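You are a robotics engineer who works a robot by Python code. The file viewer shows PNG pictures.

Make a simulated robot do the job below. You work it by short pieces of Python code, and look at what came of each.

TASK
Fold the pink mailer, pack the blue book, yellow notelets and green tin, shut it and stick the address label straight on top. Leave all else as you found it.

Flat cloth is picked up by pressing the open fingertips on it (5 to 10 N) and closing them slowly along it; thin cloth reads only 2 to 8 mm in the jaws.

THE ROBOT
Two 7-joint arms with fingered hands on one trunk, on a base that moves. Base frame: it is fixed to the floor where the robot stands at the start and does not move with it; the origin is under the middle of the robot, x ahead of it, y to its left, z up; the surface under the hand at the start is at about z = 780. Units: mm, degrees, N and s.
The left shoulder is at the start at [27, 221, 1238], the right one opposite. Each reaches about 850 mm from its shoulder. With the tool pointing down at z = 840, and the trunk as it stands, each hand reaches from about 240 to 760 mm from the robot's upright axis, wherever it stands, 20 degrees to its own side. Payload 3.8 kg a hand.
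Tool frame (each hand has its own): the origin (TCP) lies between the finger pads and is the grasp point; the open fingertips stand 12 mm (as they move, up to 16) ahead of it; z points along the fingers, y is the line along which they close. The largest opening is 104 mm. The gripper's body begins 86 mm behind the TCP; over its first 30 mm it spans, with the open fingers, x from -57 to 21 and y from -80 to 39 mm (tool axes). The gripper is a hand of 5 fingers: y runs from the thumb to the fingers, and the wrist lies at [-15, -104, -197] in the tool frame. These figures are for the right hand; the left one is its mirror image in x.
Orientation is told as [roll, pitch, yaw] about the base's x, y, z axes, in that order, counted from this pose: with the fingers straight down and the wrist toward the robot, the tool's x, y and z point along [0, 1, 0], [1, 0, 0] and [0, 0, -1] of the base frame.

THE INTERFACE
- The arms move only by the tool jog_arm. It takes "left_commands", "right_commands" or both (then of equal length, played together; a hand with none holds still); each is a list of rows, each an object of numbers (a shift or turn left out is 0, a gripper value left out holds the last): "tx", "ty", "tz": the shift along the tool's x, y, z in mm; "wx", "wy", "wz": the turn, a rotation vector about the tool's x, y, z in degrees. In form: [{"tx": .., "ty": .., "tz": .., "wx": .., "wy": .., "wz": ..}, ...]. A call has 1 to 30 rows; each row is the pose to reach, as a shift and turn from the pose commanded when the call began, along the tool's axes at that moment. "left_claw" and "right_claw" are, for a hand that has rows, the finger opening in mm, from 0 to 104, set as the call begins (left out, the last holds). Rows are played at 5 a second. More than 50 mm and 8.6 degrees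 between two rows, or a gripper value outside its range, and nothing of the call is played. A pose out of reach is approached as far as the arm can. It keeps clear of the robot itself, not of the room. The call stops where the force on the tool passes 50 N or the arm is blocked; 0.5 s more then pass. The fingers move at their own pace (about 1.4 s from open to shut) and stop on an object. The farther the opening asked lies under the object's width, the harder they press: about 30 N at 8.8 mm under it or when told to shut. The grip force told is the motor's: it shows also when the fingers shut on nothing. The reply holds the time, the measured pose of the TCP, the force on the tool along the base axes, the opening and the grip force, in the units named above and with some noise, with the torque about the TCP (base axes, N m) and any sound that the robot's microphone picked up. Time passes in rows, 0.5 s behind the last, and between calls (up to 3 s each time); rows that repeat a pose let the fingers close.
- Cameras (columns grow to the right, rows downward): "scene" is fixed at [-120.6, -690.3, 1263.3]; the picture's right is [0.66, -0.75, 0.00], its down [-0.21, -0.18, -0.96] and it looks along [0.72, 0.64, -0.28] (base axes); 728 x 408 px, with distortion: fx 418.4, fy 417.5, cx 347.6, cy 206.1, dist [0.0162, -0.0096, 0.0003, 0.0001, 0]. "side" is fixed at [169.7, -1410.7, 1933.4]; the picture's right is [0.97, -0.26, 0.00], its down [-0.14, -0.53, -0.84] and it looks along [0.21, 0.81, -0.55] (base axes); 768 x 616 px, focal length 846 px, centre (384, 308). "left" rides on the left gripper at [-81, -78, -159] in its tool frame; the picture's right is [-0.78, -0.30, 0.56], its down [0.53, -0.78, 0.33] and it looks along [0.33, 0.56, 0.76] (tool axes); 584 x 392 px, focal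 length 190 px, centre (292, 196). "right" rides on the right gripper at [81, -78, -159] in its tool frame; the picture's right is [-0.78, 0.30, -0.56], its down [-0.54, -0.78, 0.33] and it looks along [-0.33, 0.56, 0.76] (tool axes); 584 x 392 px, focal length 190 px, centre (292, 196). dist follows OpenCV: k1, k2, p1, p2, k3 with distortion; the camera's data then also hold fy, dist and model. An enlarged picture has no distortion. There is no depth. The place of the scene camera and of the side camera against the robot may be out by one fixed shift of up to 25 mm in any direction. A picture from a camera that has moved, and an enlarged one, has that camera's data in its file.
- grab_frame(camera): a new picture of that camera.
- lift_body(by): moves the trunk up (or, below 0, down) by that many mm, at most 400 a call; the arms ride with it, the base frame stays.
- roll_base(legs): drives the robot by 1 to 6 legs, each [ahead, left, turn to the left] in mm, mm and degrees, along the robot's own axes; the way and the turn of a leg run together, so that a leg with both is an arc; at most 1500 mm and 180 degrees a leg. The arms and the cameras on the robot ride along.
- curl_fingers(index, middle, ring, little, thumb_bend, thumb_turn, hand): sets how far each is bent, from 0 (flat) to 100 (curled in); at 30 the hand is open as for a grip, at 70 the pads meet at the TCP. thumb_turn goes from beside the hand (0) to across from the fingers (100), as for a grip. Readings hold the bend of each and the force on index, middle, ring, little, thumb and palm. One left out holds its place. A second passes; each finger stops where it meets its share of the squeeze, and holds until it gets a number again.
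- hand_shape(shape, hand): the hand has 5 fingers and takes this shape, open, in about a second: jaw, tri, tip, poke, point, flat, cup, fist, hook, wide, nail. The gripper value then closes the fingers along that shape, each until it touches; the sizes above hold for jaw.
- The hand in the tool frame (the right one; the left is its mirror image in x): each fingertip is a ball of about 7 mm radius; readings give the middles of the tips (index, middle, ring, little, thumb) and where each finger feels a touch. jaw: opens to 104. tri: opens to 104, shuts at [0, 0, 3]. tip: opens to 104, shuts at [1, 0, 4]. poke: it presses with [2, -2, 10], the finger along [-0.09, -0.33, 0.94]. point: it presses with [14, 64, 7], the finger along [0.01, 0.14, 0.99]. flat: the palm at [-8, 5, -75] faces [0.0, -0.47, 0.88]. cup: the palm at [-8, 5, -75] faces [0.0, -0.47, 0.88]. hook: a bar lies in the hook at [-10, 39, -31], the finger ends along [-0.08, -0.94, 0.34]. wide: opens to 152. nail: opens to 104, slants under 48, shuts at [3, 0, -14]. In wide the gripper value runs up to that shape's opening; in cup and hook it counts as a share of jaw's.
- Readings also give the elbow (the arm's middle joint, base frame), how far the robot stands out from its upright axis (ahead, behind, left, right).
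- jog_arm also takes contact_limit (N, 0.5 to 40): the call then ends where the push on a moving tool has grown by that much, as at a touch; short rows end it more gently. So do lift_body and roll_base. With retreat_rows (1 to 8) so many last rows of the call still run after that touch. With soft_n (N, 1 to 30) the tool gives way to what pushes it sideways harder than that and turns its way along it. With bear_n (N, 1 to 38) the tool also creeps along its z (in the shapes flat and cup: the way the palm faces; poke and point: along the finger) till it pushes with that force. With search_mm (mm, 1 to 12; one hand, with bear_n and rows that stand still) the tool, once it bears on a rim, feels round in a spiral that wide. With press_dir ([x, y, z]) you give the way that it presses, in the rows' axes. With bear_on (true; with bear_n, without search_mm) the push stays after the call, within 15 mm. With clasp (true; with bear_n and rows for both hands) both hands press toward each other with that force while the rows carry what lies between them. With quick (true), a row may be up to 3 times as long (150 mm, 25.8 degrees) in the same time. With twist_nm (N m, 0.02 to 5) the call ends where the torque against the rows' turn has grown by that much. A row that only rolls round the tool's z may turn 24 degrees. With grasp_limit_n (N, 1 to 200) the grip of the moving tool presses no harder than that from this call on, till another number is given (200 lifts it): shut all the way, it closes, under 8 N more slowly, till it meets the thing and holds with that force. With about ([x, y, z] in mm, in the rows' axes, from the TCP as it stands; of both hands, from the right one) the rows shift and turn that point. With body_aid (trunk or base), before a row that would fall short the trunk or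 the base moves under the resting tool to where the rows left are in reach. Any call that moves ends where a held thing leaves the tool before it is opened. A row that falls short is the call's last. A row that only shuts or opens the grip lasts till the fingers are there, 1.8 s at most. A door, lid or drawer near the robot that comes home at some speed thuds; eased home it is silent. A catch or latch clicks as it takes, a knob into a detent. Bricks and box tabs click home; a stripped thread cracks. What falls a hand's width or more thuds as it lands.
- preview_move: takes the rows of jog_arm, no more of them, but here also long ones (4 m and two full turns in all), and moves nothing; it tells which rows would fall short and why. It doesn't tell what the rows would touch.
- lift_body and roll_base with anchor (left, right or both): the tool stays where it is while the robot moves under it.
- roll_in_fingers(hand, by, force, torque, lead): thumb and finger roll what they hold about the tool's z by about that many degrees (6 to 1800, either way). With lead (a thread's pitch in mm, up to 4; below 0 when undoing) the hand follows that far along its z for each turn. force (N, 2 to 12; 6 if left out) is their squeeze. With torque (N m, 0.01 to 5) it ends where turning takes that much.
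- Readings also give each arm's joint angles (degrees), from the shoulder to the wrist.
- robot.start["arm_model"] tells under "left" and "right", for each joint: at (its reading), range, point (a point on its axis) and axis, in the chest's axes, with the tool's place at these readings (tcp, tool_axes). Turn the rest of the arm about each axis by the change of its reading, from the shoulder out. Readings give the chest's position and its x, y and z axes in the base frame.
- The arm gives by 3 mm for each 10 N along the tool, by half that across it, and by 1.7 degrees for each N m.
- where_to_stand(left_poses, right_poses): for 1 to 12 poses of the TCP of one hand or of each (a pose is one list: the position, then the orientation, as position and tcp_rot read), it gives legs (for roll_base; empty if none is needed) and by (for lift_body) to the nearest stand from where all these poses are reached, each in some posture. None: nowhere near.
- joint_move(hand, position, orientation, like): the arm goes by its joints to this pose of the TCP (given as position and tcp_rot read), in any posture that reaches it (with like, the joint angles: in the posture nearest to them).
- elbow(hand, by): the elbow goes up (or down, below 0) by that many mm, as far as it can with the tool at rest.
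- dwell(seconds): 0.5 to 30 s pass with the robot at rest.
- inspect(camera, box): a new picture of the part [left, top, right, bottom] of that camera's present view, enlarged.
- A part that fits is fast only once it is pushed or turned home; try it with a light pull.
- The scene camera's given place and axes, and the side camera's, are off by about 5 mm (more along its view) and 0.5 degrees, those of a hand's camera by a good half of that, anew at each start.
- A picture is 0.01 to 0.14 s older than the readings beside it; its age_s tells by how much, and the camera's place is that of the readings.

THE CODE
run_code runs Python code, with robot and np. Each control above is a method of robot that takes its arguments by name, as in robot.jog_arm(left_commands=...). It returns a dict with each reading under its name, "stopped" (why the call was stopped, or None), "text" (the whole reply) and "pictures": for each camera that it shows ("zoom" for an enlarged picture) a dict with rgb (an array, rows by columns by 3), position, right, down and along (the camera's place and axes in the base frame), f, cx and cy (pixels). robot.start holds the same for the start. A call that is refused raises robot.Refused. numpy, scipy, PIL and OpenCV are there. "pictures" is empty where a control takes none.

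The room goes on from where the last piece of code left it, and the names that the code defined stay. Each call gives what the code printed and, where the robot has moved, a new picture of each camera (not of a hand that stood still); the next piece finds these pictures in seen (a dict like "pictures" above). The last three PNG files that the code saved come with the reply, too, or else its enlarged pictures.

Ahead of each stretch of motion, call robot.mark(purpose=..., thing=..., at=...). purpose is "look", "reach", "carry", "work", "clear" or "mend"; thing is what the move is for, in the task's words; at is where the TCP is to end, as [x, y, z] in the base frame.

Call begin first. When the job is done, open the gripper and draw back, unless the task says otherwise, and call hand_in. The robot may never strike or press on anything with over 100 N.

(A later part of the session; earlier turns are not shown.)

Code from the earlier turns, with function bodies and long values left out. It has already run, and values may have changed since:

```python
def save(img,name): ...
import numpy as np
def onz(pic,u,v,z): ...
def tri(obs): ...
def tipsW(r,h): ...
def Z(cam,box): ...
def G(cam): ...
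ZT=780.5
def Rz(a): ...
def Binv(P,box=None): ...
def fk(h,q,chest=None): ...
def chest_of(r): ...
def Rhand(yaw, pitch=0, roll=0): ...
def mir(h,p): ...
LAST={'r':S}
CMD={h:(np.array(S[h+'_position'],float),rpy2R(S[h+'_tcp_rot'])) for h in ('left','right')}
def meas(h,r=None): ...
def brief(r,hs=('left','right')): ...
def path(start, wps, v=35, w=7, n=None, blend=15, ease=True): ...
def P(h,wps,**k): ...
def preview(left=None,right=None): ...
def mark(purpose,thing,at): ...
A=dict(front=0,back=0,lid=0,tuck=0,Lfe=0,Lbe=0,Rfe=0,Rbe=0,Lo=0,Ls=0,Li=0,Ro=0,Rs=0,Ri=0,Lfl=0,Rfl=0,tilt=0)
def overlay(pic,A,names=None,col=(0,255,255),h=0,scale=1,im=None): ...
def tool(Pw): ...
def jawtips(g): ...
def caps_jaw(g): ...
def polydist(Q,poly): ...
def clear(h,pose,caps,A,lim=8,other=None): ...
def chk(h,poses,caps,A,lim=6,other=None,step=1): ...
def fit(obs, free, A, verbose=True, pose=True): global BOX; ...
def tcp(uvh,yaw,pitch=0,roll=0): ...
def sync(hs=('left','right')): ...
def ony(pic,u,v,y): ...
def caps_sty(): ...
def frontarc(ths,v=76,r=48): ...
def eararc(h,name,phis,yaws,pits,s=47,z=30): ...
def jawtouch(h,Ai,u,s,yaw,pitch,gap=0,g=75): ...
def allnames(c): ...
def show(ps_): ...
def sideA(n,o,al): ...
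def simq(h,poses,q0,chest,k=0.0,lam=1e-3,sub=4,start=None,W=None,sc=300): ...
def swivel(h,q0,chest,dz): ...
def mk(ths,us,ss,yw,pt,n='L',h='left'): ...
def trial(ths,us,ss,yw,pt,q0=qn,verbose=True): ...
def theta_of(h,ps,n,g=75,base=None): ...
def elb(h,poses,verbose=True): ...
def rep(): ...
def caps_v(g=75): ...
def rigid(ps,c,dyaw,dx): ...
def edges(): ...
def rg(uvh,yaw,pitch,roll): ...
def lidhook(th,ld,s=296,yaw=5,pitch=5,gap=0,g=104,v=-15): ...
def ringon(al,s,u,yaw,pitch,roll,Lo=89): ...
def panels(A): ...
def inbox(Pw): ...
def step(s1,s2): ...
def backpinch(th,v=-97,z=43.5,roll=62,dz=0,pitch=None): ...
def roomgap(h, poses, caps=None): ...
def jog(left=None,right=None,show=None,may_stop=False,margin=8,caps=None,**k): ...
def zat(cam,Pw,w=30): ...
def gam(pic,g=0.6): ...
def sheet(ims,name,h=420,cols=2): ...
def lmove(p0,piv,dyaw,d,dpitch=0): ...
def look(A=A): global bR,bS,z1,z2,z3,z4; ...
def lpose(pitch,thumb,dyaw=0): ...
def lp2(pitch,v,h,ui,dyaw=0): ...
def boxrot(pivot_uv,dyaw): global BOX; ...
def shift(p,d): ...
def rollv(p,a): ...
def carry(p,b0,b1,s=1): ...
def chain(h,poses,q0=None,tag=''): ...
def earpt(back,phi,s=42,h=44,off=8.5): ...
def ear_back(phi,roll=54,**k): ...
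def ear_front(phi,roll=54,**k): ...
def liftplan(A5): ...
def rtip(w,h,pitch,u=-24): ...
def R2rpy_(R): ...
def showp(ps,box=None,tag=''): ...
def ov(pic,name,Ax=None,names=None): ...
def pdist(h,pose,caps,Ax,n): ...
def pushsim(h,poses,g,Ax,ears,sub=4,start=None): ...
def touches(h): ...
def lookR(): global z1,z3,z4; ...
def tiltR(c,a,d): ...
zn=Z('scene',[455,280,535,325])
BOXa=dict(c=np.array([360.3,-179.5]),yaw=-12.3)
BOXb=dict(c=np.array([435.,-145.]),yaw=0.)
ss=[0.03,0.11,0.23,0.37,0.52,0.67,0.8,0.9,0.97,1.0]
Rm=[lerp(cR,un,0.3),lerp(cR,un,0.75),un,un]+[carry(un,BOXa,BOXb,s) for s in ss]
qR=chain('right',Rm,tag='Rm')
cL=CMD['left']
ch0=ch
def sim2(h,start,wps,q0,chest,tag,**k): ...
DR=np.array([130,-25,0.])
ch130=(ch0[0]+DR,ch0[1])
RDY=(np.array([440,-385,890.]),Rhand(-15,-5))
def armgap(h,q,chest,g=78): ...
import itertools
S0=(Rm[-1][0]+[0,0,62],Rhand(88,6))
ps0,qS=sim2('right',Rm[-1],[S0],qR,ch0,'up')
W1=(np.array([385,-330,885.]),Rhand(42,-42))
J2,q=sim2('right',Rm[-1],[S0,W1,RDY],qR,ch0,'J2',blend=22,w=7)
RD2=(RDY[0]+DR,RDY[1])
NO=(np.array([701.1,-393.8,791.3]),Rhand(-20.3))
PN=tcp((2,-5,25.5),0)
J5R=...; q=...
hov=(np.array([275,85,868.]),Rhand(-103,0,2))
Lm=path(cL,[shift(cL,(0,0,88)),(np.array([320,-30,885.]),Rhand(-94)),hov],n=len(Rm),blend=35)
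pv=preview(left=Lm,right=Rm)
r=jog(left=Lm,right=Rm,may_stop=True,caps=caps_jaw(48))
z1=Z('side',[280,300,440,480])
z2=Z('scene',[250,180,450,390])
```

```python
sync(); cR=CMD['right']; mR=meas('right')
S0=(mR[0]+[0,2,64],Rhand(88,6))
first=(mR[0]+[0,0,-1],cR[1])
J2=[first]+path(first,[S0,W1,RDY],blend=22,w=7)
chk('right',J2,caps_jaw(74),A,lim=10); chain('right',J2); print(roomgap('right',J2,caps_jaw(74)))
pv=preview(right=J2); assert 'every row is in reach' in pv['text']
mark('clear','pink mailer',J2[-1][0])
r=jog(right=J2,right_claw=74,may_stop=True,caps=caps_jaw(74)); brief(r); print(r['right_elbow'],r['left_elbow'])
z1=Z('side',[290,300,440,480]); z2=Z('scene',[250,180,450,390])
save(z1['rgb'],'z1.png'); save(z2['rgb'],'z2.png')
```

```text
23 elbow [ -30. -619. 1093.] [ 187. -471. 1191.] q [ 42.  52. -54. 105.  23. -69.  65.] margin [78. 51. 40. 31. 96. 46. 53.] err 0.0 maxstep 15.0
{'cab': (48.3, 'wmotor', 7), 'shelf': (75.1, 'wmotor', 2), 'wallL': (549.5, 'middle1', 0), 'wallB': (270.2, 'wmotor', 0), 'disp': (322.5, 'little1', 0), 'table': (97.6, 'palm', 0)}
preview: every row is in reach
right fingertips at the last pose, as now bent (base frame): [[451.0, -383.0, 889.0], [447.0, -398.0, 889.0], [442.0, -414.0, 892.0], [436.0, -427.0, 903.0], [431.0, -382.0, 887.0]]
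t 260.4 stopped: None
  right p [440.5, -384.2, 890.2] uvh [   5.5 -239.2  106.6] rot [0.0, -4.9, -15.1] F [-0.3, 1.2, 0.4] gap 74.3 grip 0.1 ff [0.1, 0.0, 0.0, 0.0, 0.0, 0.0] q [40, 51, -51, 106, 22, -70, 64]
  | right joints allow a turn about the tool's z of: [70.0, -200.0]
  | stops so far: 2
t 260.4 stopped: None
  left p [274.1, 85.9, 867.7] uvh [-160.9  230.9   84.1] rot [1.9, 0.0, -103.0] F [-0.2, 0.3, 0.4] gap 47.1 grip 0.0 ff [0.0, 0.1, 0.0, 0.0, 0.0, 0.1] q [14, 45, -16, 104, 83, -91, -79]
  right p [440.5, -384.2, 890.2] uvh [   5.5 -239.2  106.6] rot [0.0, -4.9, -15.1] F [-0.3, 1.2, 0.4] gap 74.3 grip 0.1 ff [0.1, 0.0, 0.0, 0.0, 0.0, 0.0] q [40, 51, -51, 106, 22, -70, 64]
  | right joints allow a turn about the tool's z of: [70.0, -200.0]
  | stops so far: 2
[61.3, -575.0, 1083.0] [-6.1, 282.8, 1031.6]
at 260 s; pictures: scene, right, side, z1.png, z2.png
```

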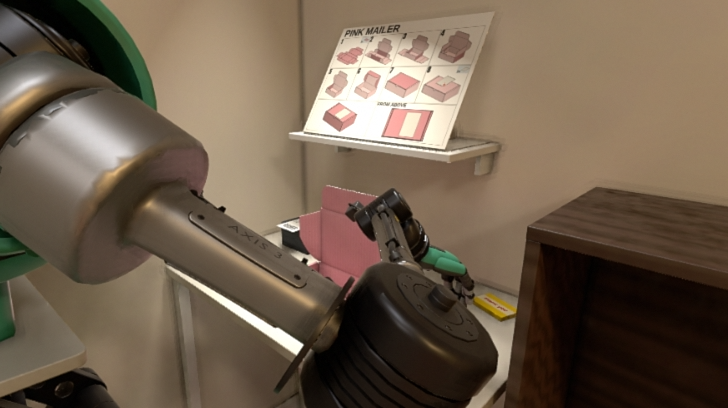

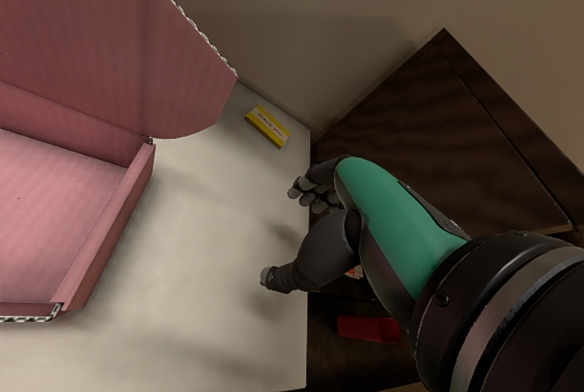

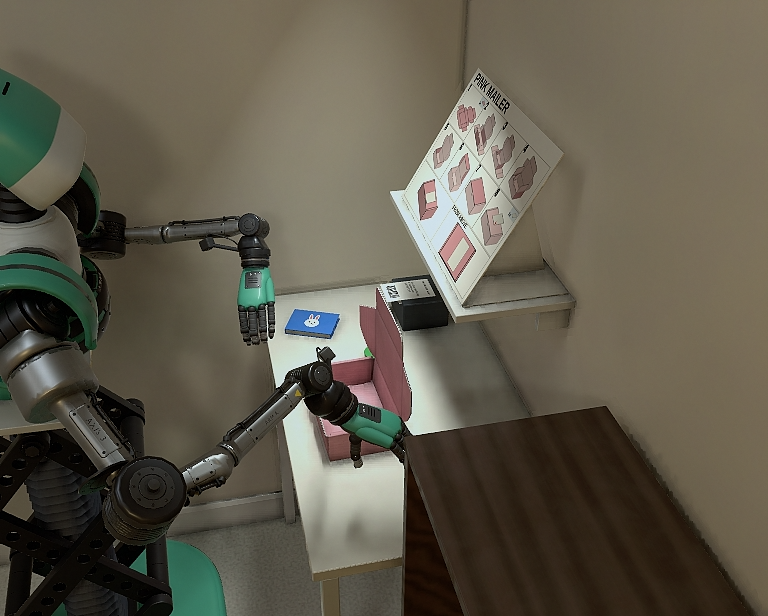

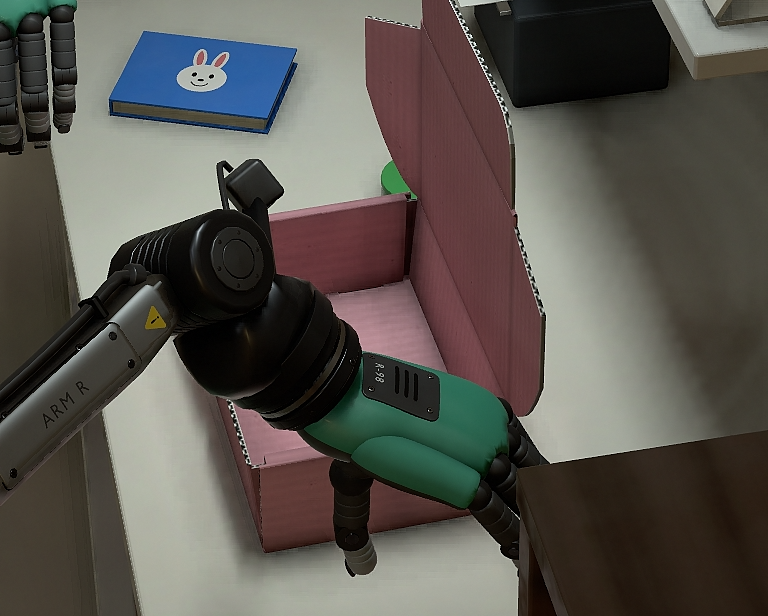

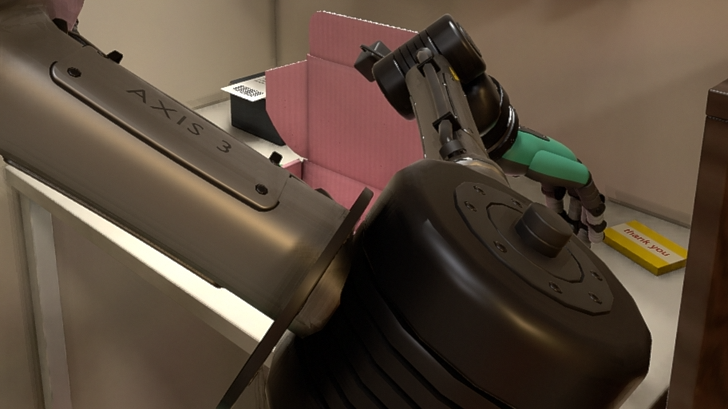

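```python
r=LAST['r']; worst=999
for s in np.linspace(0,1,6):
    c_=(ch0[0]+DR*s,ch0[1]); o=[armgap(h,r[h+'_joint angles'],c_,g)[1] for h,g in (('left',48),('right',74))]
    m=[min(x.items(),key=lambda kv:kv[1][0]) for x in o]; print(round(s,1),m); worst=min(worst,m[0][1][0],m[1][1][0])
assert worst>25
mark('reach','blue book and yellow notelets',meas('left')[0]+DR)
r=robot.roll_base(legs=[[130,-25,0]]); LAST['r']=r; brief(r); print(r['robot x, y, heading'],r['left_elbow'],r['right_elbow'])
sync(); ch=chest_of(r)
```

```text
0.0 [('table', (81, 'thumbtip')), ('cab', (78, 'little1'))]
0.2 [('table', (79, 'thumbtip')), ('cab', (73, 'little1'))]
0.4 [('box', (76, 'ring2|Lo')), ('cab', (68, 'little1'))]
0.6 [('box', (68, 'ring2|Lo')), ('cab', (63, 'little1'))]
0.8 [('box', (63, 'ringtip|Lo')), ('cab', (58, 'little1'))]
1.0 [('box', (49, 'little1|Lfl')), ('cab', (53, 'little1'))]
t 262.5 stopped: None
  left p [407.3, 60.1, 865.9] uvh [-27.7 205.1  82.3] rot [1.9, 0.0, -102.9] F [-0.6, 0.0, -0.7] gap 47.1 grip 0.1 ff [0.1, 0.0, 0.0, 0.0, 0.0, 0.0] q [14, 45, -16, 104, 83, -91, -79]
  right p [576.4, -410.0, 888.5] uvh [ 141.4 -265.   104.9] rot [0.0, -4.9, -15.0] F [0.0, 0.6, 0.3] gap 74.3 grip 0.0 ff [0.1, 0.0, 0.0, 0.0, 0.0, 0.0] q [39, 51, -51, 106, 22, -70, 64]
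  | stops so far: 2
[32.1, -160.8, 0.4] [124.8, 258.7, 1036.1] [197.5, -596.3, 1084.5]
at 262 s; pictures: scene, right, left, side
```

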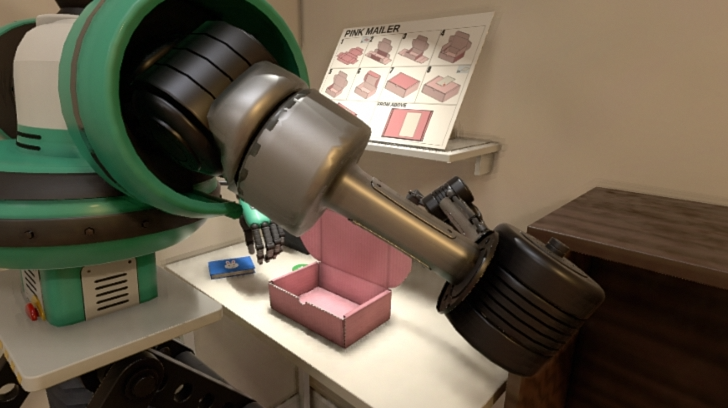

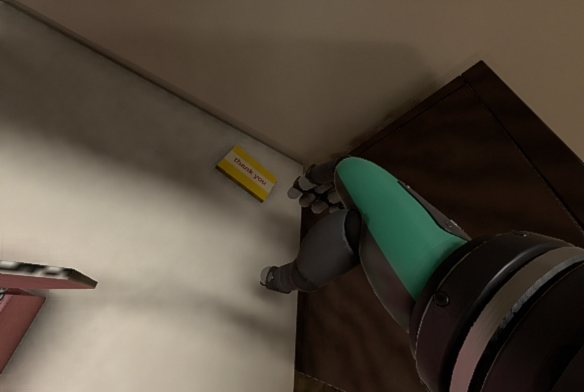

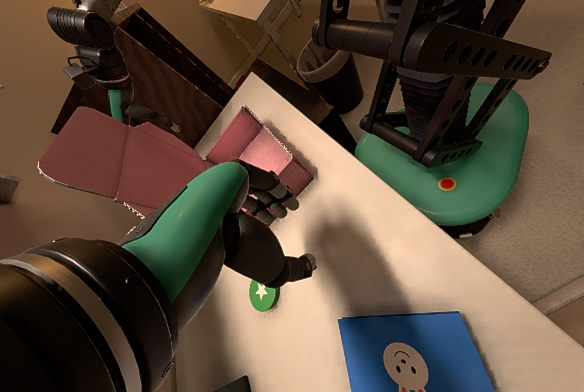

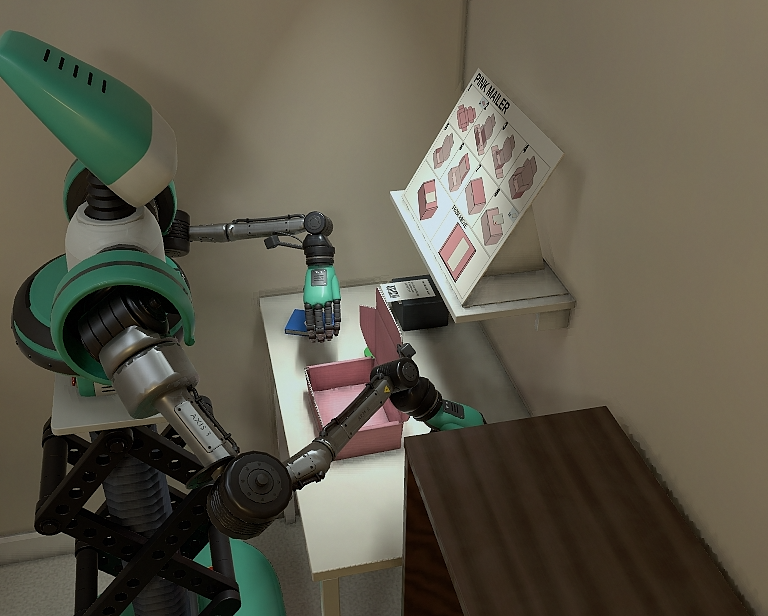

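```python
zl=Z('left',[230,262,424,392]); zl2=Z('left',[400,292,550,392]); zr=Z('right',[197,135,301,205]); zs=Z('scene',[255,200,425,360]); zz=Z('side',[295,335,425,470])
save(zl['rgb'],'z1.png'); save(gam(zr,0.7)['rgb'],'z2.png'); save(zs['rgb'],'z3.png')
pl=G('left'); print([onz(pl,u,v,794).round(1) for u,v in ((339,318),(459,312))],onz(pl,263,291,793).round(1))
```

```text
[array([449.3, 135.2, 794. ]), array([353.4, 181.8, 794. ])] [533.1  52.4 793. ]
at 262 s; pictures: z1.png, z2.png, z3.png
```

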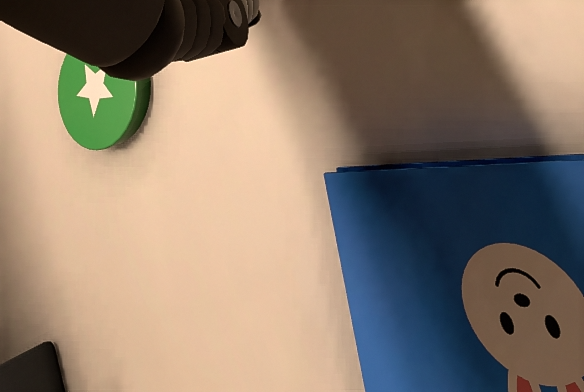

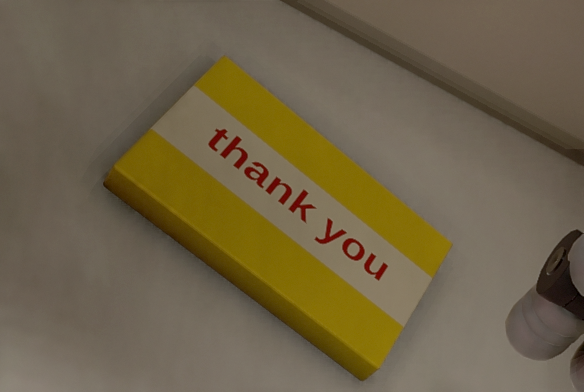

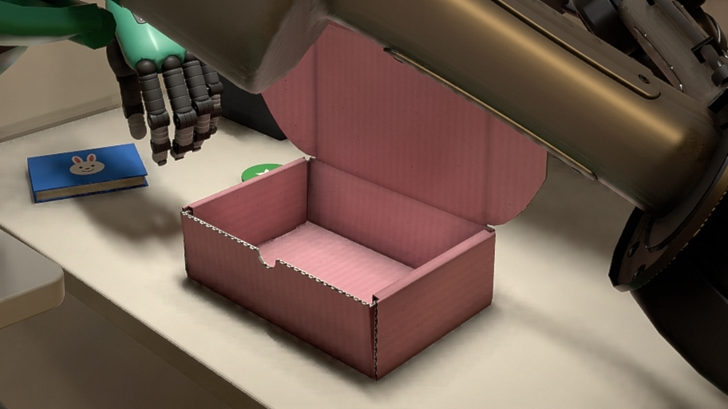

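```python
NT=np.array([onz(zr,u,v,790.5) for u,v in ((224,56),(452,244),(378,368),(110,170))]); print(NT.round(1),NT.mean(0),onz(zr,104,185,ZT).round(1),onz(zr,364,381,ZT).round(1))
print(tri([(zr,110,170),(zn,145,168)]),tri([(zr,378,368),(zn,420,342)]),tri([(zr,224,56),(zn,316,118)]))
print('tin',onz(zl,94,90,793).round(1))
save(overlay(zs,A),'z3.png'); save(overlay(zz,A),'z1.png')
dlong=np.array([np.cos(np.radians(-26.1)),np.sin(np.radians(-26.1)),0])
BOOK=(np.array([419.7,194.5,792.3])-13*dlong,Rhand(-116.1,0,4))
print([(BOOK[0]+BOOK[1]@mir('left',t)).round(1).tolist() for t in jawtips(83)])
Nc=(NT.mean(0)+np.array([701.1,-393.8,790.5]))/2
dl=np.array([np.cos(np.radians(69.7)),np.sin(np.radians(69.7)),0])
NO=(np.array([Nc[0],Nc[1],791.5])+8*dl,Rhand(-20.3))
J3L=P('left',[(BOOK[0]+[-2,-8,42],BOOK[1]),BOOK],blend=22,n=9)
J3R=P('right',[(NO[0]+[-8,0,42],NO[1]),NO],blend=22,n=9)
for a,b in zip(J3L,J3R): print(a[0].round(),b[0].round())
chain('left',J3L); chain('right',J3R); print(roomgap('left',J3L),roomgap('right',J3R,caps_jaw(78)))
pv=preview(left=J3L,right=J3R)
```

```text
[[ 743.3 -364.4  790.5]
 [ 712.  -448.   790.5]
 [ 658.7 -427.9  790.5]
 [ 688.3 -343.7  790.5]] [ 700.55117759 -395.99781798  790.5       ] [ 690.1 -344.6  780.5] [ 658.8 -428.6  780.5]
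(array([ 687.08773761, -343.47564875,  792.16958046]), [0.0, 0.0]) (array([ 656.9847838 , -426.50130239,  791.99498644]), [0.8, 0.8]) (array([ 740.90236708, -363.68921326,  792.52385005]), [0.4, 0.4])
tin [536.5  51.3 793. ]
[[381.6, 159.2, 787.9], [396.8, 151.7, 788.8], [410.4, 143.9, 794.2], [423.7, 139.6, 811.6], [430.0, 244.6, 789.3]]
[407.  72. 864.] [ 584. -407.  885.]
[406.  95. 859.] [ 605. -403.  875.]
[406. 117. 853.] [ 626. -400.  866.]
[406. 139. 847.] [ 647. -396.  856.]
[406. 162. 842.] [ 668. -392.  846.]
[406. 183. 834.] [ 687. -389.  835.]
[407. 196. 816.] [ 699. -387.  815.]
[408. 199. 800.] [ 702. -387.  799.]
[408. 200. 792.] [ 704. -387.  792.]
 9 elbow [ 121.  263. 1037.] [ 132.  282. 1059.] q [  17.   49.  -16.   77.   86.  -96. -117.] margin [ 79.  69. 131.  41.  75.  17.  55.] err 0.0 maxstep 6.0
 9 elbow [ 205. -591. 1070.] [ 296. -459. 1082.] q [ 55.  20. -55.  48.  21. -53.  54.] margin [106.  43.  92.  41. 142.  45. 108.] err 0.0 maxstep 10.0
{'cab': (524.1, 'littletip', 0), 'shelf': (71.6, 'wmotor', 0), 'wallL': (15.6, 'wmotor', 8), 'wallB': (248.2, 'wmotor', 8), 'disp': (123.7, 'wmotor', 8), 'table': (80.2, 'palm', 8)} {'cab': (37.8, 'forearm', 3), 'shelf': (38.6, 'wmotor', 4), 'wallL': (635.1, 'cam', 8), 'wallB': (22.5, 'middle1', 8), 'disp': (391.8, 'cam', 8), 'table': (80.0, 'palm', 8)}
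preview: every row is in reach
left fingertips at the last pose, as now bent (base frame): [[389.0, 175.0, 788.0], [404.0, 167.0, 789.0], [419.0, 160.0, 794.0], [431.0, 152.0, 807.0], [422.0, 229.0, 789.0]]
right fingertips at the last pose, as now bent (base frame): [[747.0, -397.0, 787.0], [741.0, -413.0, 787.0], [735.0, -429.0, 790.0], [731.0, -442.0, 805.0], [661.0, -372.0, 788.0]]
at 262 s; pictures: scene, side, z3.png, z1.png
```

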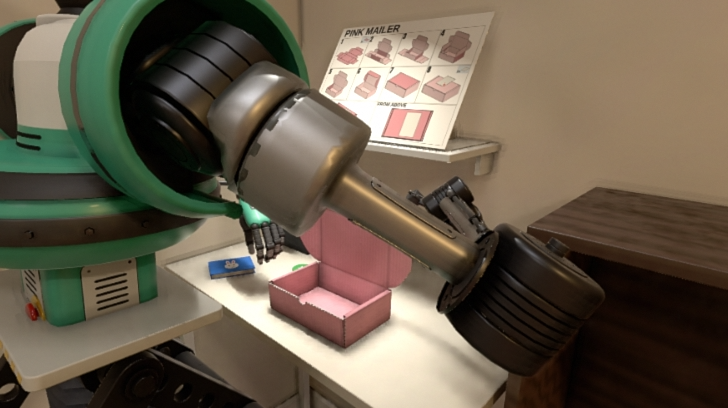

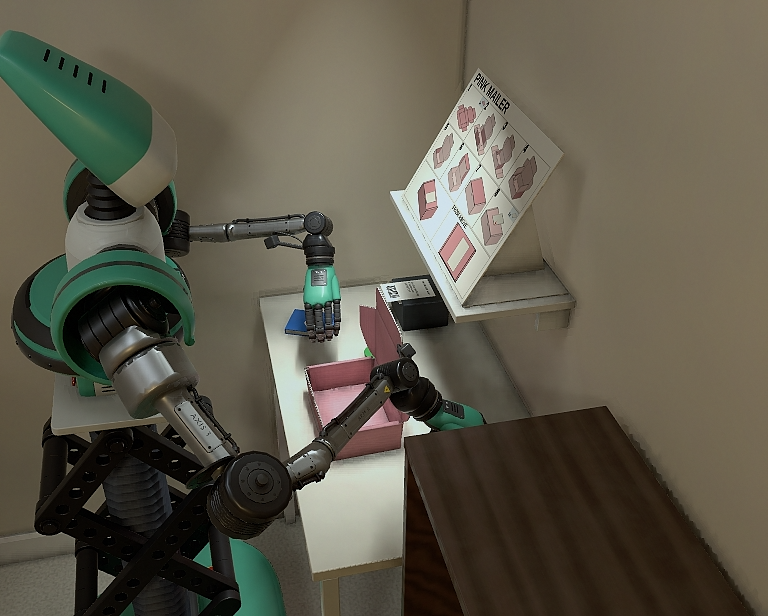

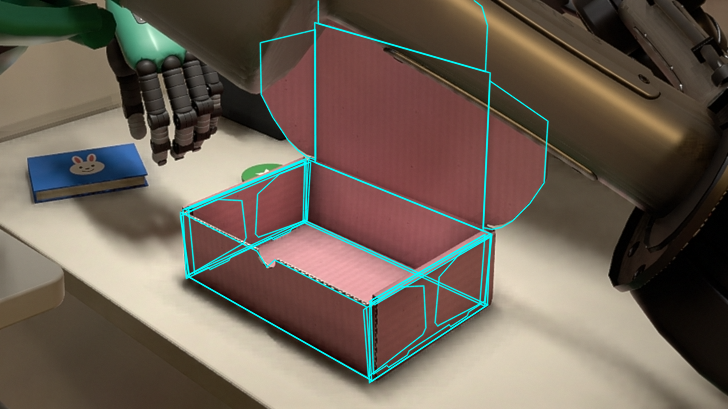

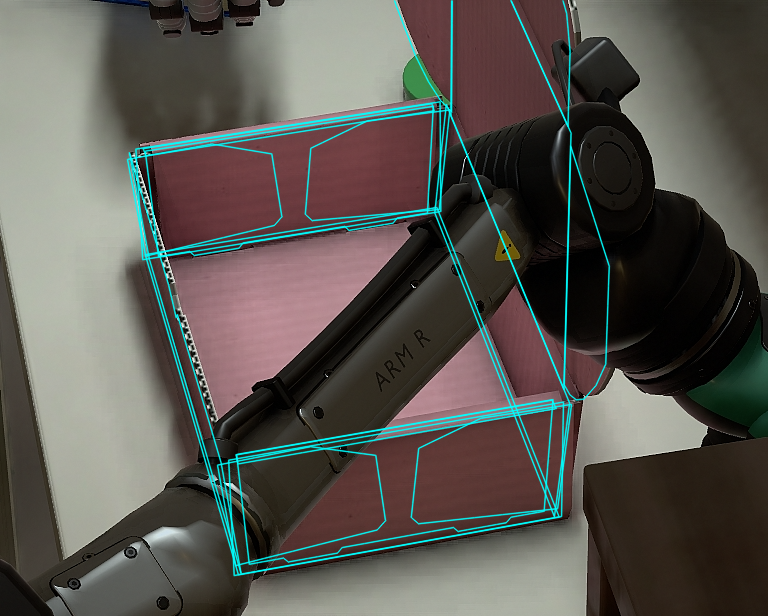

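```python
mark('reach','blue book',BOOK[0])
r=jog(left=J3L,right=J3R,left_claw=104,right_claw=78,may_stop=True); brief(r); print(r['left_elbow'],r['right_elbow'])
print(tipsW(r,'left').round(1),tipsW(r,'right').round(1))
zl=Z('left',[200,130,420,330]); zr=Z('right',[200,140,380,320]); zs=Z('scene',[255,200,425,360])
save(gam(zl,0.8)['rgb'],'z1.png'); save(gam(zr,0.6)['rgb'],'z2.png'); save(zs['rgb'],'z3.png')
```

```text
t 264.7 stopped: None
  left p [408.5, 201.3, 791.3] uvh [-26.5 346.3   7.7] rot [4.0, -0.2, -116.0] F [0.8, 0.2, -0.3] gap 97.4 grip 0.0 ff [0.0, 0.0, 0.1, 0.0, 0.1, 0.0] q [17, 49, -17, 77, 86, -96, -117]
  right p [703.7, -386.4, 792.4] uvh [ 268.7 -241.4    8.8] rot [0.0, -0.2, -20.3] F [0.9, 0.7, 1.0] gap 77.9 grip 0.0 ff [0.0, 1.5, 0.0, 0.0, 0.0, 0.0] q [54, 19, -54, 47, 20, -53, 53]
  | left joints allow a turn about the tool's z of: [80.0, -180.0]
  | right joints allow a turn about the tool's z of: [30.0, -40.0]
  | stops so far: 2
t 264.7 stopped: None
  left p [408.5, 201.3, 791.3] uvh [-26.5 346.3   7.7] rot [4.0, -0.2, -116.0] F [0.8, 0.2, -0.3] gap 97.4 grip 0.0 ff [0.0, 0.0, 0.1, 0.0, 0.1, 0.0] q [17, 49, -17, 77, 86, -96, -117]
  right p [703.7, -386.4, 792.4] uvh [ 268.7 -241.4    8.8] rot [0.0, -0.2, -20.3] F [0.9, 0.7, 1.0] gap 77.9 grip 0.0 ff [0.0, 1.5, 0.0, 0.0, 0.0, 0.0] q [54, 19, -54, 47, 20, -53, 53]
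  | left joints allow a turn about the tool's z of: [80.0, -180.0]
  | right joints allow a turn about the tool's z of: [30.0, -40.0]
  | stops so far: 2
[133.5, 271.8, 1049.2] [293.6, -454.7, 1072.3]
[[377.6 152.3 787.7]
 [393.1 143.2 788.3]
 [408.6 136.4 793.7]
 [422.  134.5 812.4]
 [434.1 254.5 790.2]] [[ 749.3 -396.2  788.1]
 [ 743.1 -413.1  788.2]
 [ 738.5 -428.3  791.1]
 [ 733.5 -442.   806.5]
 [ 659.5 -370.5  788.6]]
at 266 s; pictures: scene, right, left, side, z1.png, z2.png, z3.png
```

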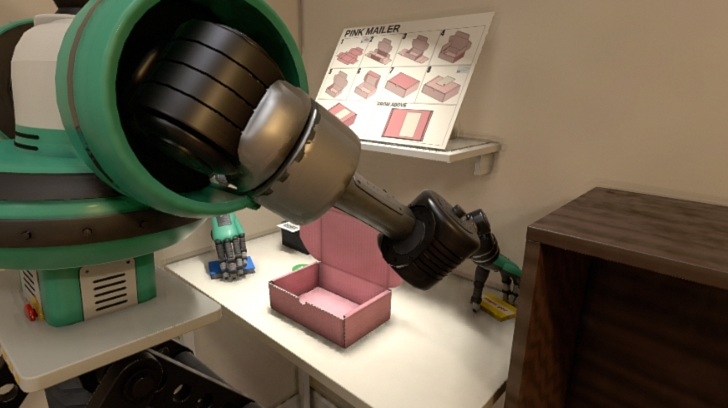

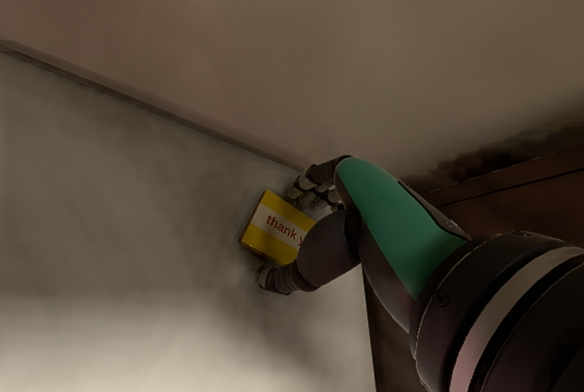

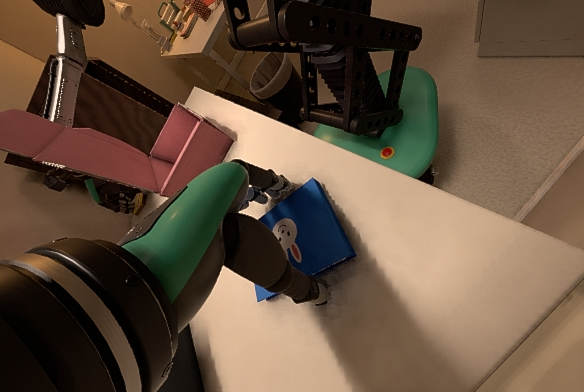

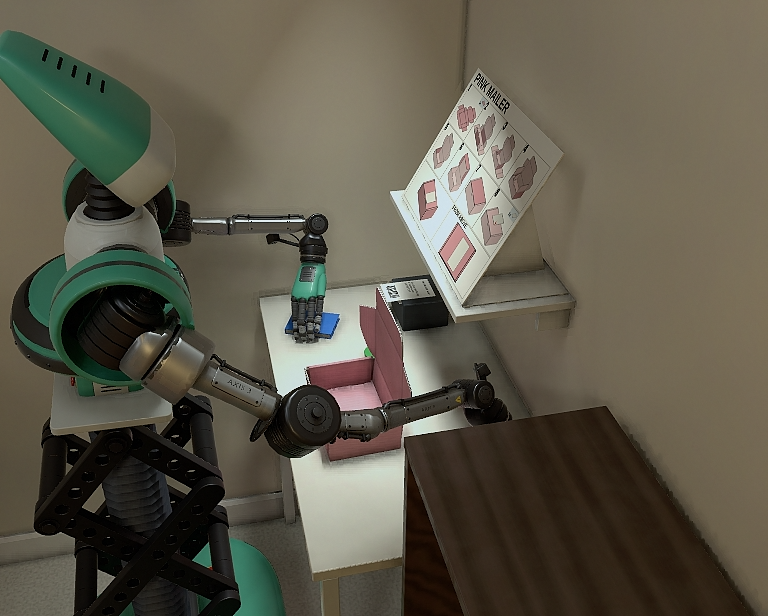

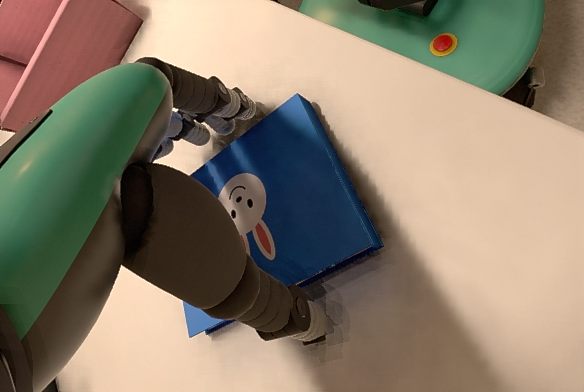

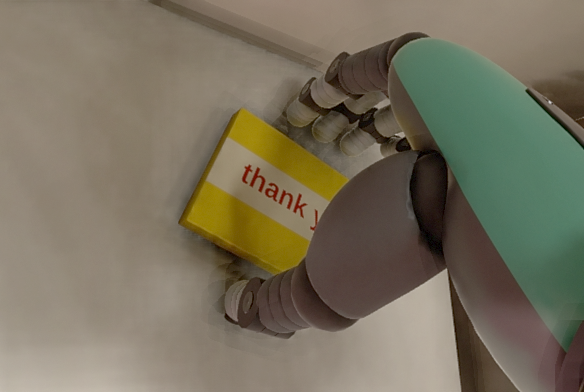

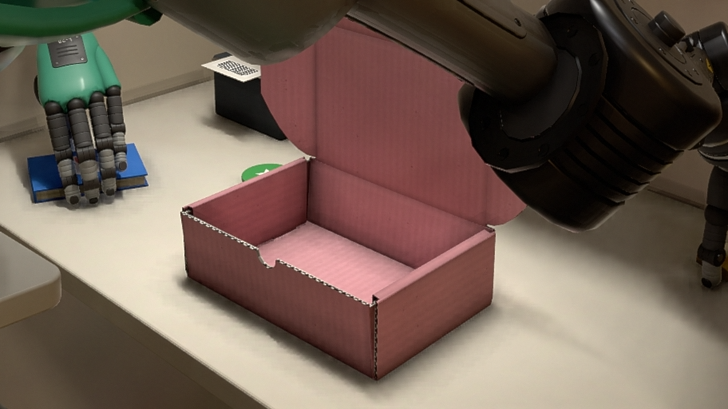

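```python
r=jog(left=[CMD['left']],right=[CMD['right']],left_claw=0,right_claw=0,grasp_limit_n=14,may_stop=True); brief(r)
print(tipsW(r,'left').round(1),tipsW(r,'right').round(1))
zz=Z('side',[295,335,425,470]); zs2=Z('scene',[262,255,402,355])
save(zz['rgb'],'z1.png'); save(zs2['rgb'],'z2.png')
```

```text
t 269.8 stopped: None
  left p [408.4, 201.2, 791.3] uvh [-26.6 346.2   7.7] rot [3.9, -0.1, -115.9] F [0.2, -0.4, 0.6] gap 79.2 grip 12.7 ff [0.1, 0.8, 0.2, 0.1, 1.1, 0.0] q [17, 49, -17, 77, 86, -96, -117]
  right p [703.8, -386.7, 792.1] uvh [ 268.8 -241.7    8.5] rot [0.0, -0.3, -20.3] F [0.5, -0.3, 2.1] gap 57.2 grip 0.1 ff [2.2, 0.3, 0.8, 0.0, 0.9, 0.0] q [54, 19, -54, 47, 20, -53, 53]
  | left joints allow a turn about the tool's z of: [80.0, -180.0]
  | right joints allow a turn about the tool's z of: [30.0, -40.0]
  | stops so far: 2
t 269.8 stopped: None
  left p [408.4, 201.2, 791.3] uvh [-26.6 346.2   7.7] rot [3.9, -0.1, -115.9] F [0.2, -0.4, 0.6] gap 79.2 grip 12.7 ff [0.1, 0.8, 0.2, 0.1, 1.1, 0.0] q [17, 49, -17, 77, 86, -96, -117]
  right p [703.8, -386.7, 792.1] uvh [ 268.8 -241.7    8.5] rot [0.0, -0.3, -20.3] F [0.5, -0.3, 2.1] gap 57.2 grip 0.1 ff [2.2, 0.3, 0.8, 0.0, 0.9, 0.0] q [54, 19, -54, 47, 20, -53, 53]
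  | left joints allow a turn about the tool's z of: [80.0, -180.0]
  | right joints allow a turn about the tool's z of: [30.0, -40.0]
  | stops so far: 2
[[381.8 160.  787. ]
 [397.6 154.  787.9]
 [412.7 146.1 793.8]
 [429.9 150.9 805. ]
 [429.8 244.4 788.1]] [[ 739.7 -393.4  788.7]
 [ 733.5 -409.6  788.3]
 [ 725.6 -425.   791.7]
 [ 722.2 -438.1  803.1]
 [ 670.2 -373.7  788.3]]
at 270 s; pictures: scene, right, left, side, z1.png, z2.png
```

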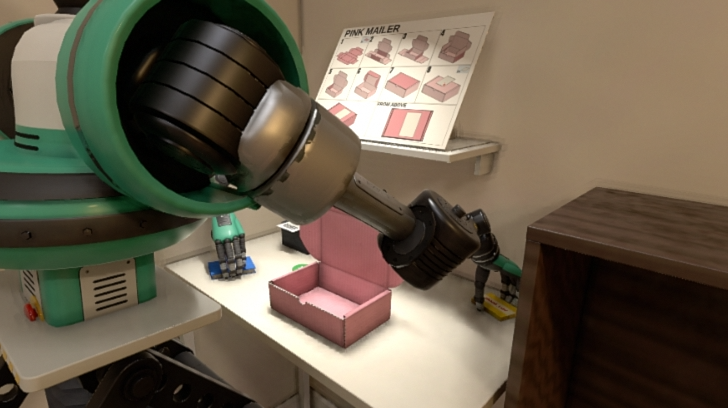

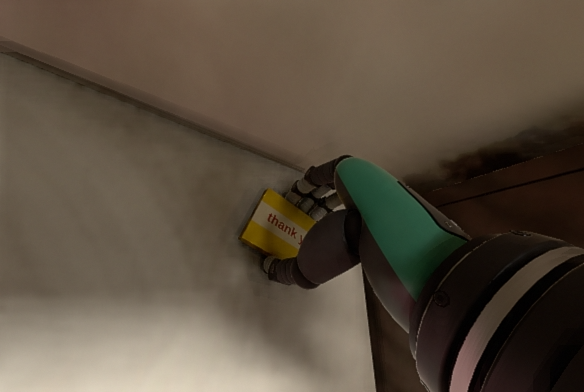

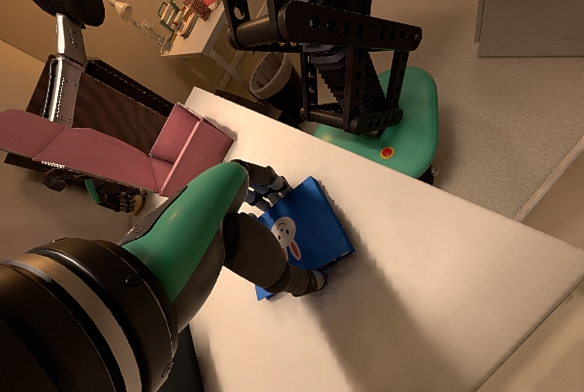

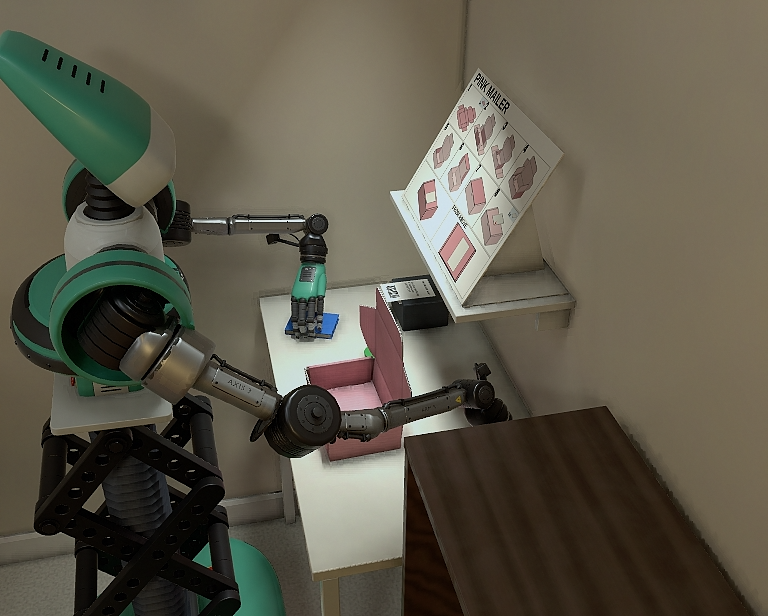

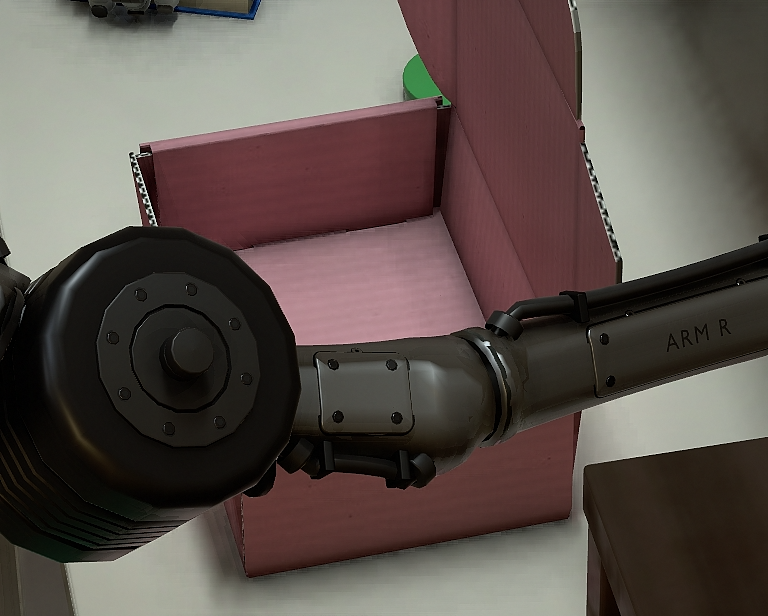

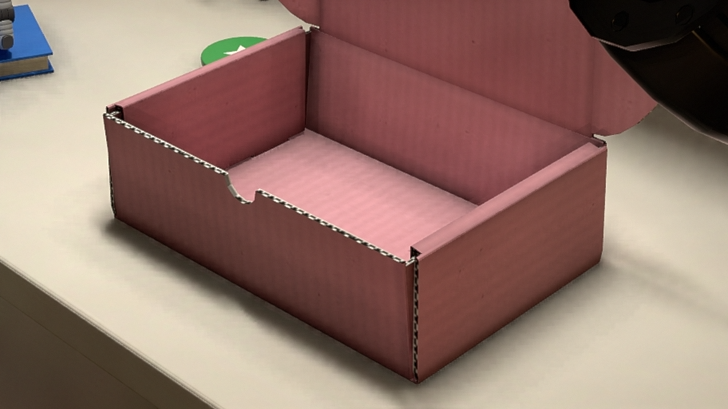

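```python
for nm,o in (('RBF',[(zs2,418,382),(zz,248,577)]),('RBB',[(zs2,601,262),(zz,570,518)]),('FTL',[(zs2,106,114),(zz,132,154)]),('floorBL',[(zs2,305,129),(zz,440,211)]),('LtopFo',[(zs2,108,106),(zz,140,145)]),('LtopBi',[(zs2,305,29),(zz,437,103)])):
    p,e=tri(o); print(nm,Binv(p).round(1),e)
obs=[(zs2,418,382,'Ro',-70.5,-107.3,-3),(zz,248,577,'Ro',-70.5,-107.3,-3),(zs2,601,262,'Ro',70.5,-107.3,-3),(zz,570,518,'Ro',70.5,-107.3,-3),(zs2,106,114,'front',-132.3,105.3,-1.5),(zz,132,154,'front',-132.3,105.3,-1.5),(zs2,408,264,'front',-132.3,-105.3,-1.5),
(zs2,305,129,'base',67.5,100.3,0),(zz,440,211,'base',67.5,100.3,0),(zz,619,257,'Rfl',241,-150.5,-1.5),(zz,584,144,'Rfl',259.5,-96.5,-1.5),(zs2,315,27,'back',131.7,96.5,0),(zs2,594,136,'back',131.7,-96.5,0)]
fit(obs,['front','back','lid'],A)
save(overlay(zs2,A),'z2.png')
```

```text
RBF [ -65.2 -109.1   -0.5] [0.2, 0.2]
RBB [  73.7 -108.    -1.6] [0.2, 0.2]
FTL [-72.6 103.7  61.7] [0.1, 0.1]
floorBL [ 70.1 105.1  -0.9] [0.1, 0.1]
LtopFo [-68.2 107.5  63.3] [0.2, 0.2]
LtopBi [ 68.4 102.4  64.3] [0.2, 0.2]
c [ 438.1 -144. ] yaw 1.04 {'front': np.float64(85.7), 'back': np.float64(82.8), 'lid': np.float64(8.2)} err [1.1 0.6 1.5 1.8 0.7 0.7 1.3 0.8 1.3 1.9 1.8 3.7 1.7]
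at 270 s; pictures: z2.png
```

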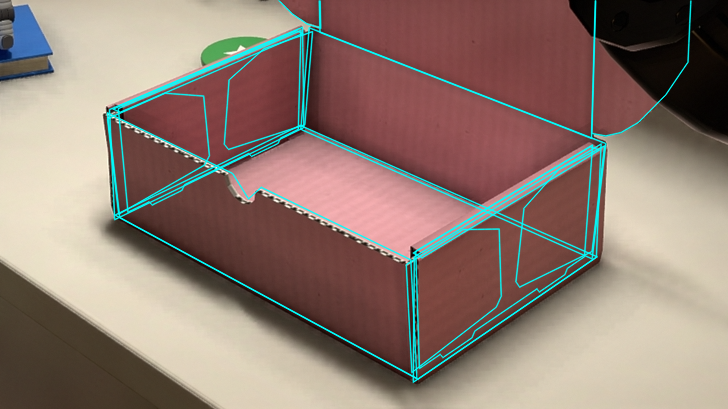

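```python
def objpts(h,centre,yaw,dims):
    p,R=meas(h); g=np.array(np.meshgrid(*[np.linspace(-d/2,d/2,n) for d,n in zip(dims,(12,10,2))])).reshape(3,-1).T
    return (g@Rz(yaw).T+centre-p)@R
def objchk(ps,L,Ax,lim=12):
    for i,(p,R) in enumerate(ps):
        Q=Binv(p+L@R.T); o={}
        for n,(T,poly) in panels(Ax).items():
            M=(Q-T[:3,3])@T[:3,:3]; d=np.hypot(polydist(M[:,:2],poly),np.maximum(0,np.abs(M[:,2]+1.5)-1.5)).min()
            if d<lim: o[n]=round(float(d),1)
        if o: print('obj',i,o)
sync(); ch=chest_of(LAST['r'])
BKL=objpts('left',np.array([419.7,194.5,787.3]),-26.1,(109.3,83.2,13.5)); NTL=objpts('right',np.array([701.5,-395,785.5]),-20.3,(57.6,89,10))
cL=CMD['left']; cR=CMD['right']
PB=tcp((-10,-3,cL[0][2]-ZT-1.2),-90,0,4)
J5L=P('left',[(cL[0]+[0,-6,50],cL[1]),tcp((-30,190,92),-99,0,4),tcp((-26,60,96),-91,0,4),tcp((-11,-3,90),-90,0,4),PB],v=34,blend=26)
WAIT=(np.array([465,-378,888.]),Rhand(-6))
J5R=P('right',[(cR[0]+[-4,0,50],cR[1]),(np.array([590,-388,878.]),Rhand(-14)),WAIT],n=len(J5L),blend=26)
print(len(J5L)); showp(J5L); chk('left',J5L,caps_jaw(80),A,lim=9); objchk(J5L,BKL,A); chk('right',J5R,caps_jaw(57),A,lim=12,other=('left',PB,caps_jaw(95))); objchk(J5R,NTL,A)
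chain('left',J5L); chain('right',J5R); print(roomgap('left',J5L),roomgap('right',J5R,caps_jaw(58)))
print(Binv(PB[0]+BKL@PB[1].T).min(0).round(1),Binv(PB[0]+BKL@PB[1].T).max(0).round(1))
```

```text
16

   [-24.1 342.6  24.3] [   4.    0. -116.]
   [-24.4 333.   53.8] [   4.    0. -115.]
   [-25.5 304.4  66.2] [   4.    0. -112.]
   [-26.7 273.4  73.2] [   4.   -0. -108.]
   [-27.9 242.5  80.2] [   4.   -0. -104.]
   [-29.1 211.5  87.1] [   4.   -0. -101.]
   [-29.5 180.1  91.8] [  4.  -0. -98.]
   [-28.7 148.4  93.3] [  4.   0. -95.]
   [-27.7 116.7  94.3] [  4.   0. -93.]
   [-26.7  84.9  95.2] [  4.   0. -91.]
   [-23.7  53.3  94.9] [  4.   0. -90.]
   [-17.   22.4  92.4] [  4.   0. -89.]
   [-11.2  -1.2  75.3] [  4.   0. -89.]
   [-10.4  -3.   43.8] [  4.   0. -89.]
   [-10.1  -3.   21.6] [  4.   0. -89.]
   [-10.   -3.   10.5] [  4.   0. -89.]
0 {'wmotor|wallL': -12.3, 'indextip|book': 1.5, 'thumbtip|book': 1.6, 'middletip|book': 2.4, 'ringtip|book': 7.8, 'cam|wallL': 8.9}
1 {'wmotor|wallL': -2.8, 'cam|wallL': 19.2}
13 {'wmotor|tuck': 6.3}
14 {'wmotor|tuck': 5.8}
15 {'indextip|base': -1.0, 'thumbtip|base': -0.8, 'middletip|base': -0.1, 'wmotor|Lfl': 1.4, 'indextip|table': 2.1, 'thumbtip|table': 2.3}
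obj 14 {'base': 10.7, 'back': 11.2}
obj 15 {'base': 0.0, 'back': 9.7}
0 {'middletip|notes': -2.5, 'thumbtip|notes': -2.5, 'indextip|notes': -2.2, 'ringtip|notes': 1.8, 'middle2|notes': 7.3, 'index2|notes': 7.7}
 16 elbow [113. 150. 976.] [ 173.  283. 1059.] q [ 20.  22. -38.  98.  55. -71. -55.] margin [ 77.  45. 109.  30.  75.  16.  57.] err 0.0 maxstep 8.0
 16 elbow [ 148. -633. 1066.] [ 293. -461. 1103.] q [ 28.  62. -48. 127.  25. -72.  66.] margin [ 94.  43.  94.  17. 138.  42. 106.] err 0.0 maxstep 8.0
{'cab': (308.6, 'middle1', 15), 'shelf': (80.6, 'wmotor', 5), 'wallL': (17.1, 'elbow', 1), 'wallB': (248.5, 'wmotor', 0), 'disp': (133.7, 'wrist', 0), 'table': (81.9, 'palm', 15)} {'cab': (40.1, 'forearm', 4), 'shelf': (30.1, 'wmotor', 4), 'wallL': (635.2, 'cam', 0), 'wallB': (26.3, 'middle1', 0), 'disp': (394.4, 'cam', 0), 'table': (89.3, 'palm', 0)}
[-51.7 -45.9  -0.4] [57.9 37.7 13.4]
at 270 s; pictures: scene, side
```

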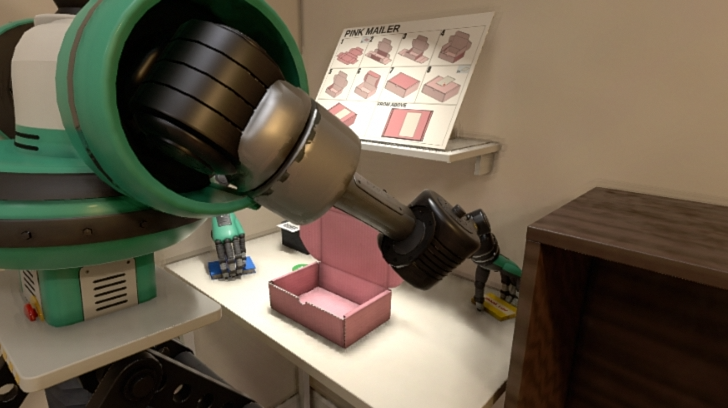

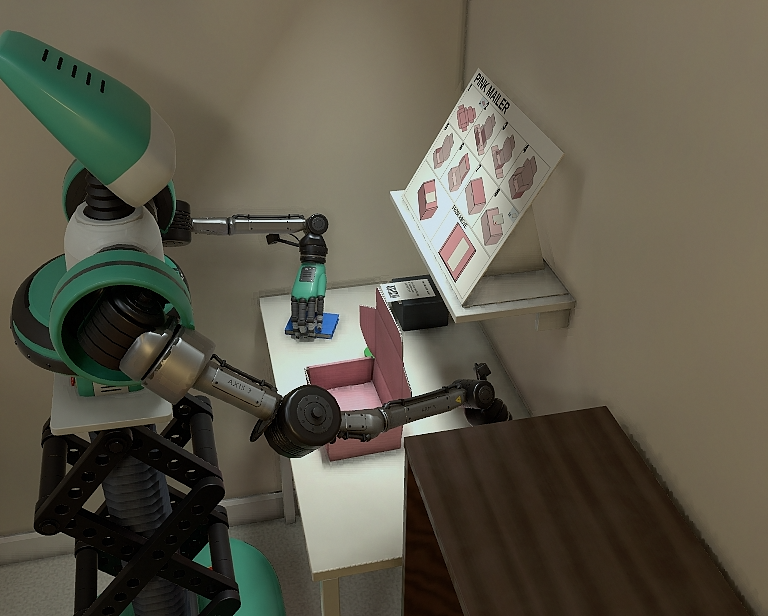

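```python
PB=tcp((-10,-8,10.2),-90,0,4)
s1=(cL[0]+[0,0,4],cL[1]); s2=(cR[0]+[0,0,4],cR[1])
J5L=[s1]+path(s1,[(cL[0]+[0,-6,50],cL[1]),tcp((-30,190,92),-99,0,4),tcp((-26,60,96),-91,0,4),tcp((-11,-8,90),-90,0,4),shift(PB,(0,0,3))],v=34,blend=26)+[PB]
J5R=[s2]+path(s2,[(cR[0]+[-4,0,45],cR[1]),(np.array([590,-388,872.]),Rhand(-14)),WAIT],n=len(J5L)-1,blend=26)
pv=preview(left=J5L,right=J5R); assert 'every row is in reach' in pv['text']
mark('carry','blue book',PB[0])
r=jog(left=J5L,right=J5R,may_stop=True,caps=caps_jaw(80)); brief(r)
zl=Z('left',[180,110,420,350]); zr=Z('right',[200,140,380,320]); zs=Z('scene',[255,200,425,360])
save(gam(zl,0.8)['rgb'],'z1.png'); save(gam(zr,0.7)['rgb'],'z2.png'); save(zs['rgb'],'z3.png')
```

```text
preview: every row is in reach
left fingertips at the last pose, as now bent (base frame): [[424.0, -201.0, 789.0], [440.0, -200.0, 791.0], [457.0, -199.0, 796.0], [470.0, -187.0, 808.0], [428.0, -104.0, 791.0]]
right fingertips at the last pose, as now bent (base frame): [[501.0, -376.0, 884.0], [499.0, -393.0, 884.0], [496.0, -409.0, 887.0], [496.0, -423.0, 899.0], [429.0, -374.0, 885.0]]
t 273.9 stopped: None
  left p [427.9, -151.5, 793.9] uvh [-10.3  -7.3  10.3] rot [4.1, -0.2, -89.2] F [0.3, 1.0, 0.5] gap 77.3 grip 13.7 ff [8.3, 3.6, 2.2, 0.1, 14.3, 0.0] q [20, 21, -39, 98, 54, -71, -55]
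  right p [465.9, -379.1, 886.5] uvh [  23.5 -235.5  102.9] rot [0.3, 0.0, -6.1] F [-1.3, -0.6, 0.1] gap 52.6 grip 14.0 ff [8.1, 3.6, 1.0, 0.0, 12.9, 0.1] q [29, 63, -50, 126, 25, -71, 67]
  | left joints allow a turn about the tool's z of: [150.0, -80.0]
  | right joints allow a turn about the tool's z of: [100.0, -230.0]
  | stops so far: 2
t 273.9 stopped: None
  left p [427.9, -151.5, 793.9] uvh [-10.3  -7.3  10.3] rot [4.1, -0.2, -89.2] F [0.3, 1.0, 0.5] gap 77.3 grip 13.7 ff [8.3, 3.6, 2.2, 0.1, 14.3, 0.0] q [20, 21, -39, 98, 54, -71, -55]
  right p [465.9, -379.1, 886.5] uvh [  23.5 -235.5  102.9] rot [0.3, 0.0, -6.1] F [-1.3, -0.6, 0.1] gap 52.6 grip 14.0 ff [8.1, 3.6, 1.0, 0.0, 12.9, 0.1] q [29, 63, -50, 126, 25, -71, 67]
  | left joints allow a turn about the tool's z of: [150.0, -80.0]
  | right joints allow a turn about the tool's z of: [100.0, -230.0]
  | stops so far: 2
at 274 s; pictures: scene, right, left, side, z1.png, z2.png, z3.png
```

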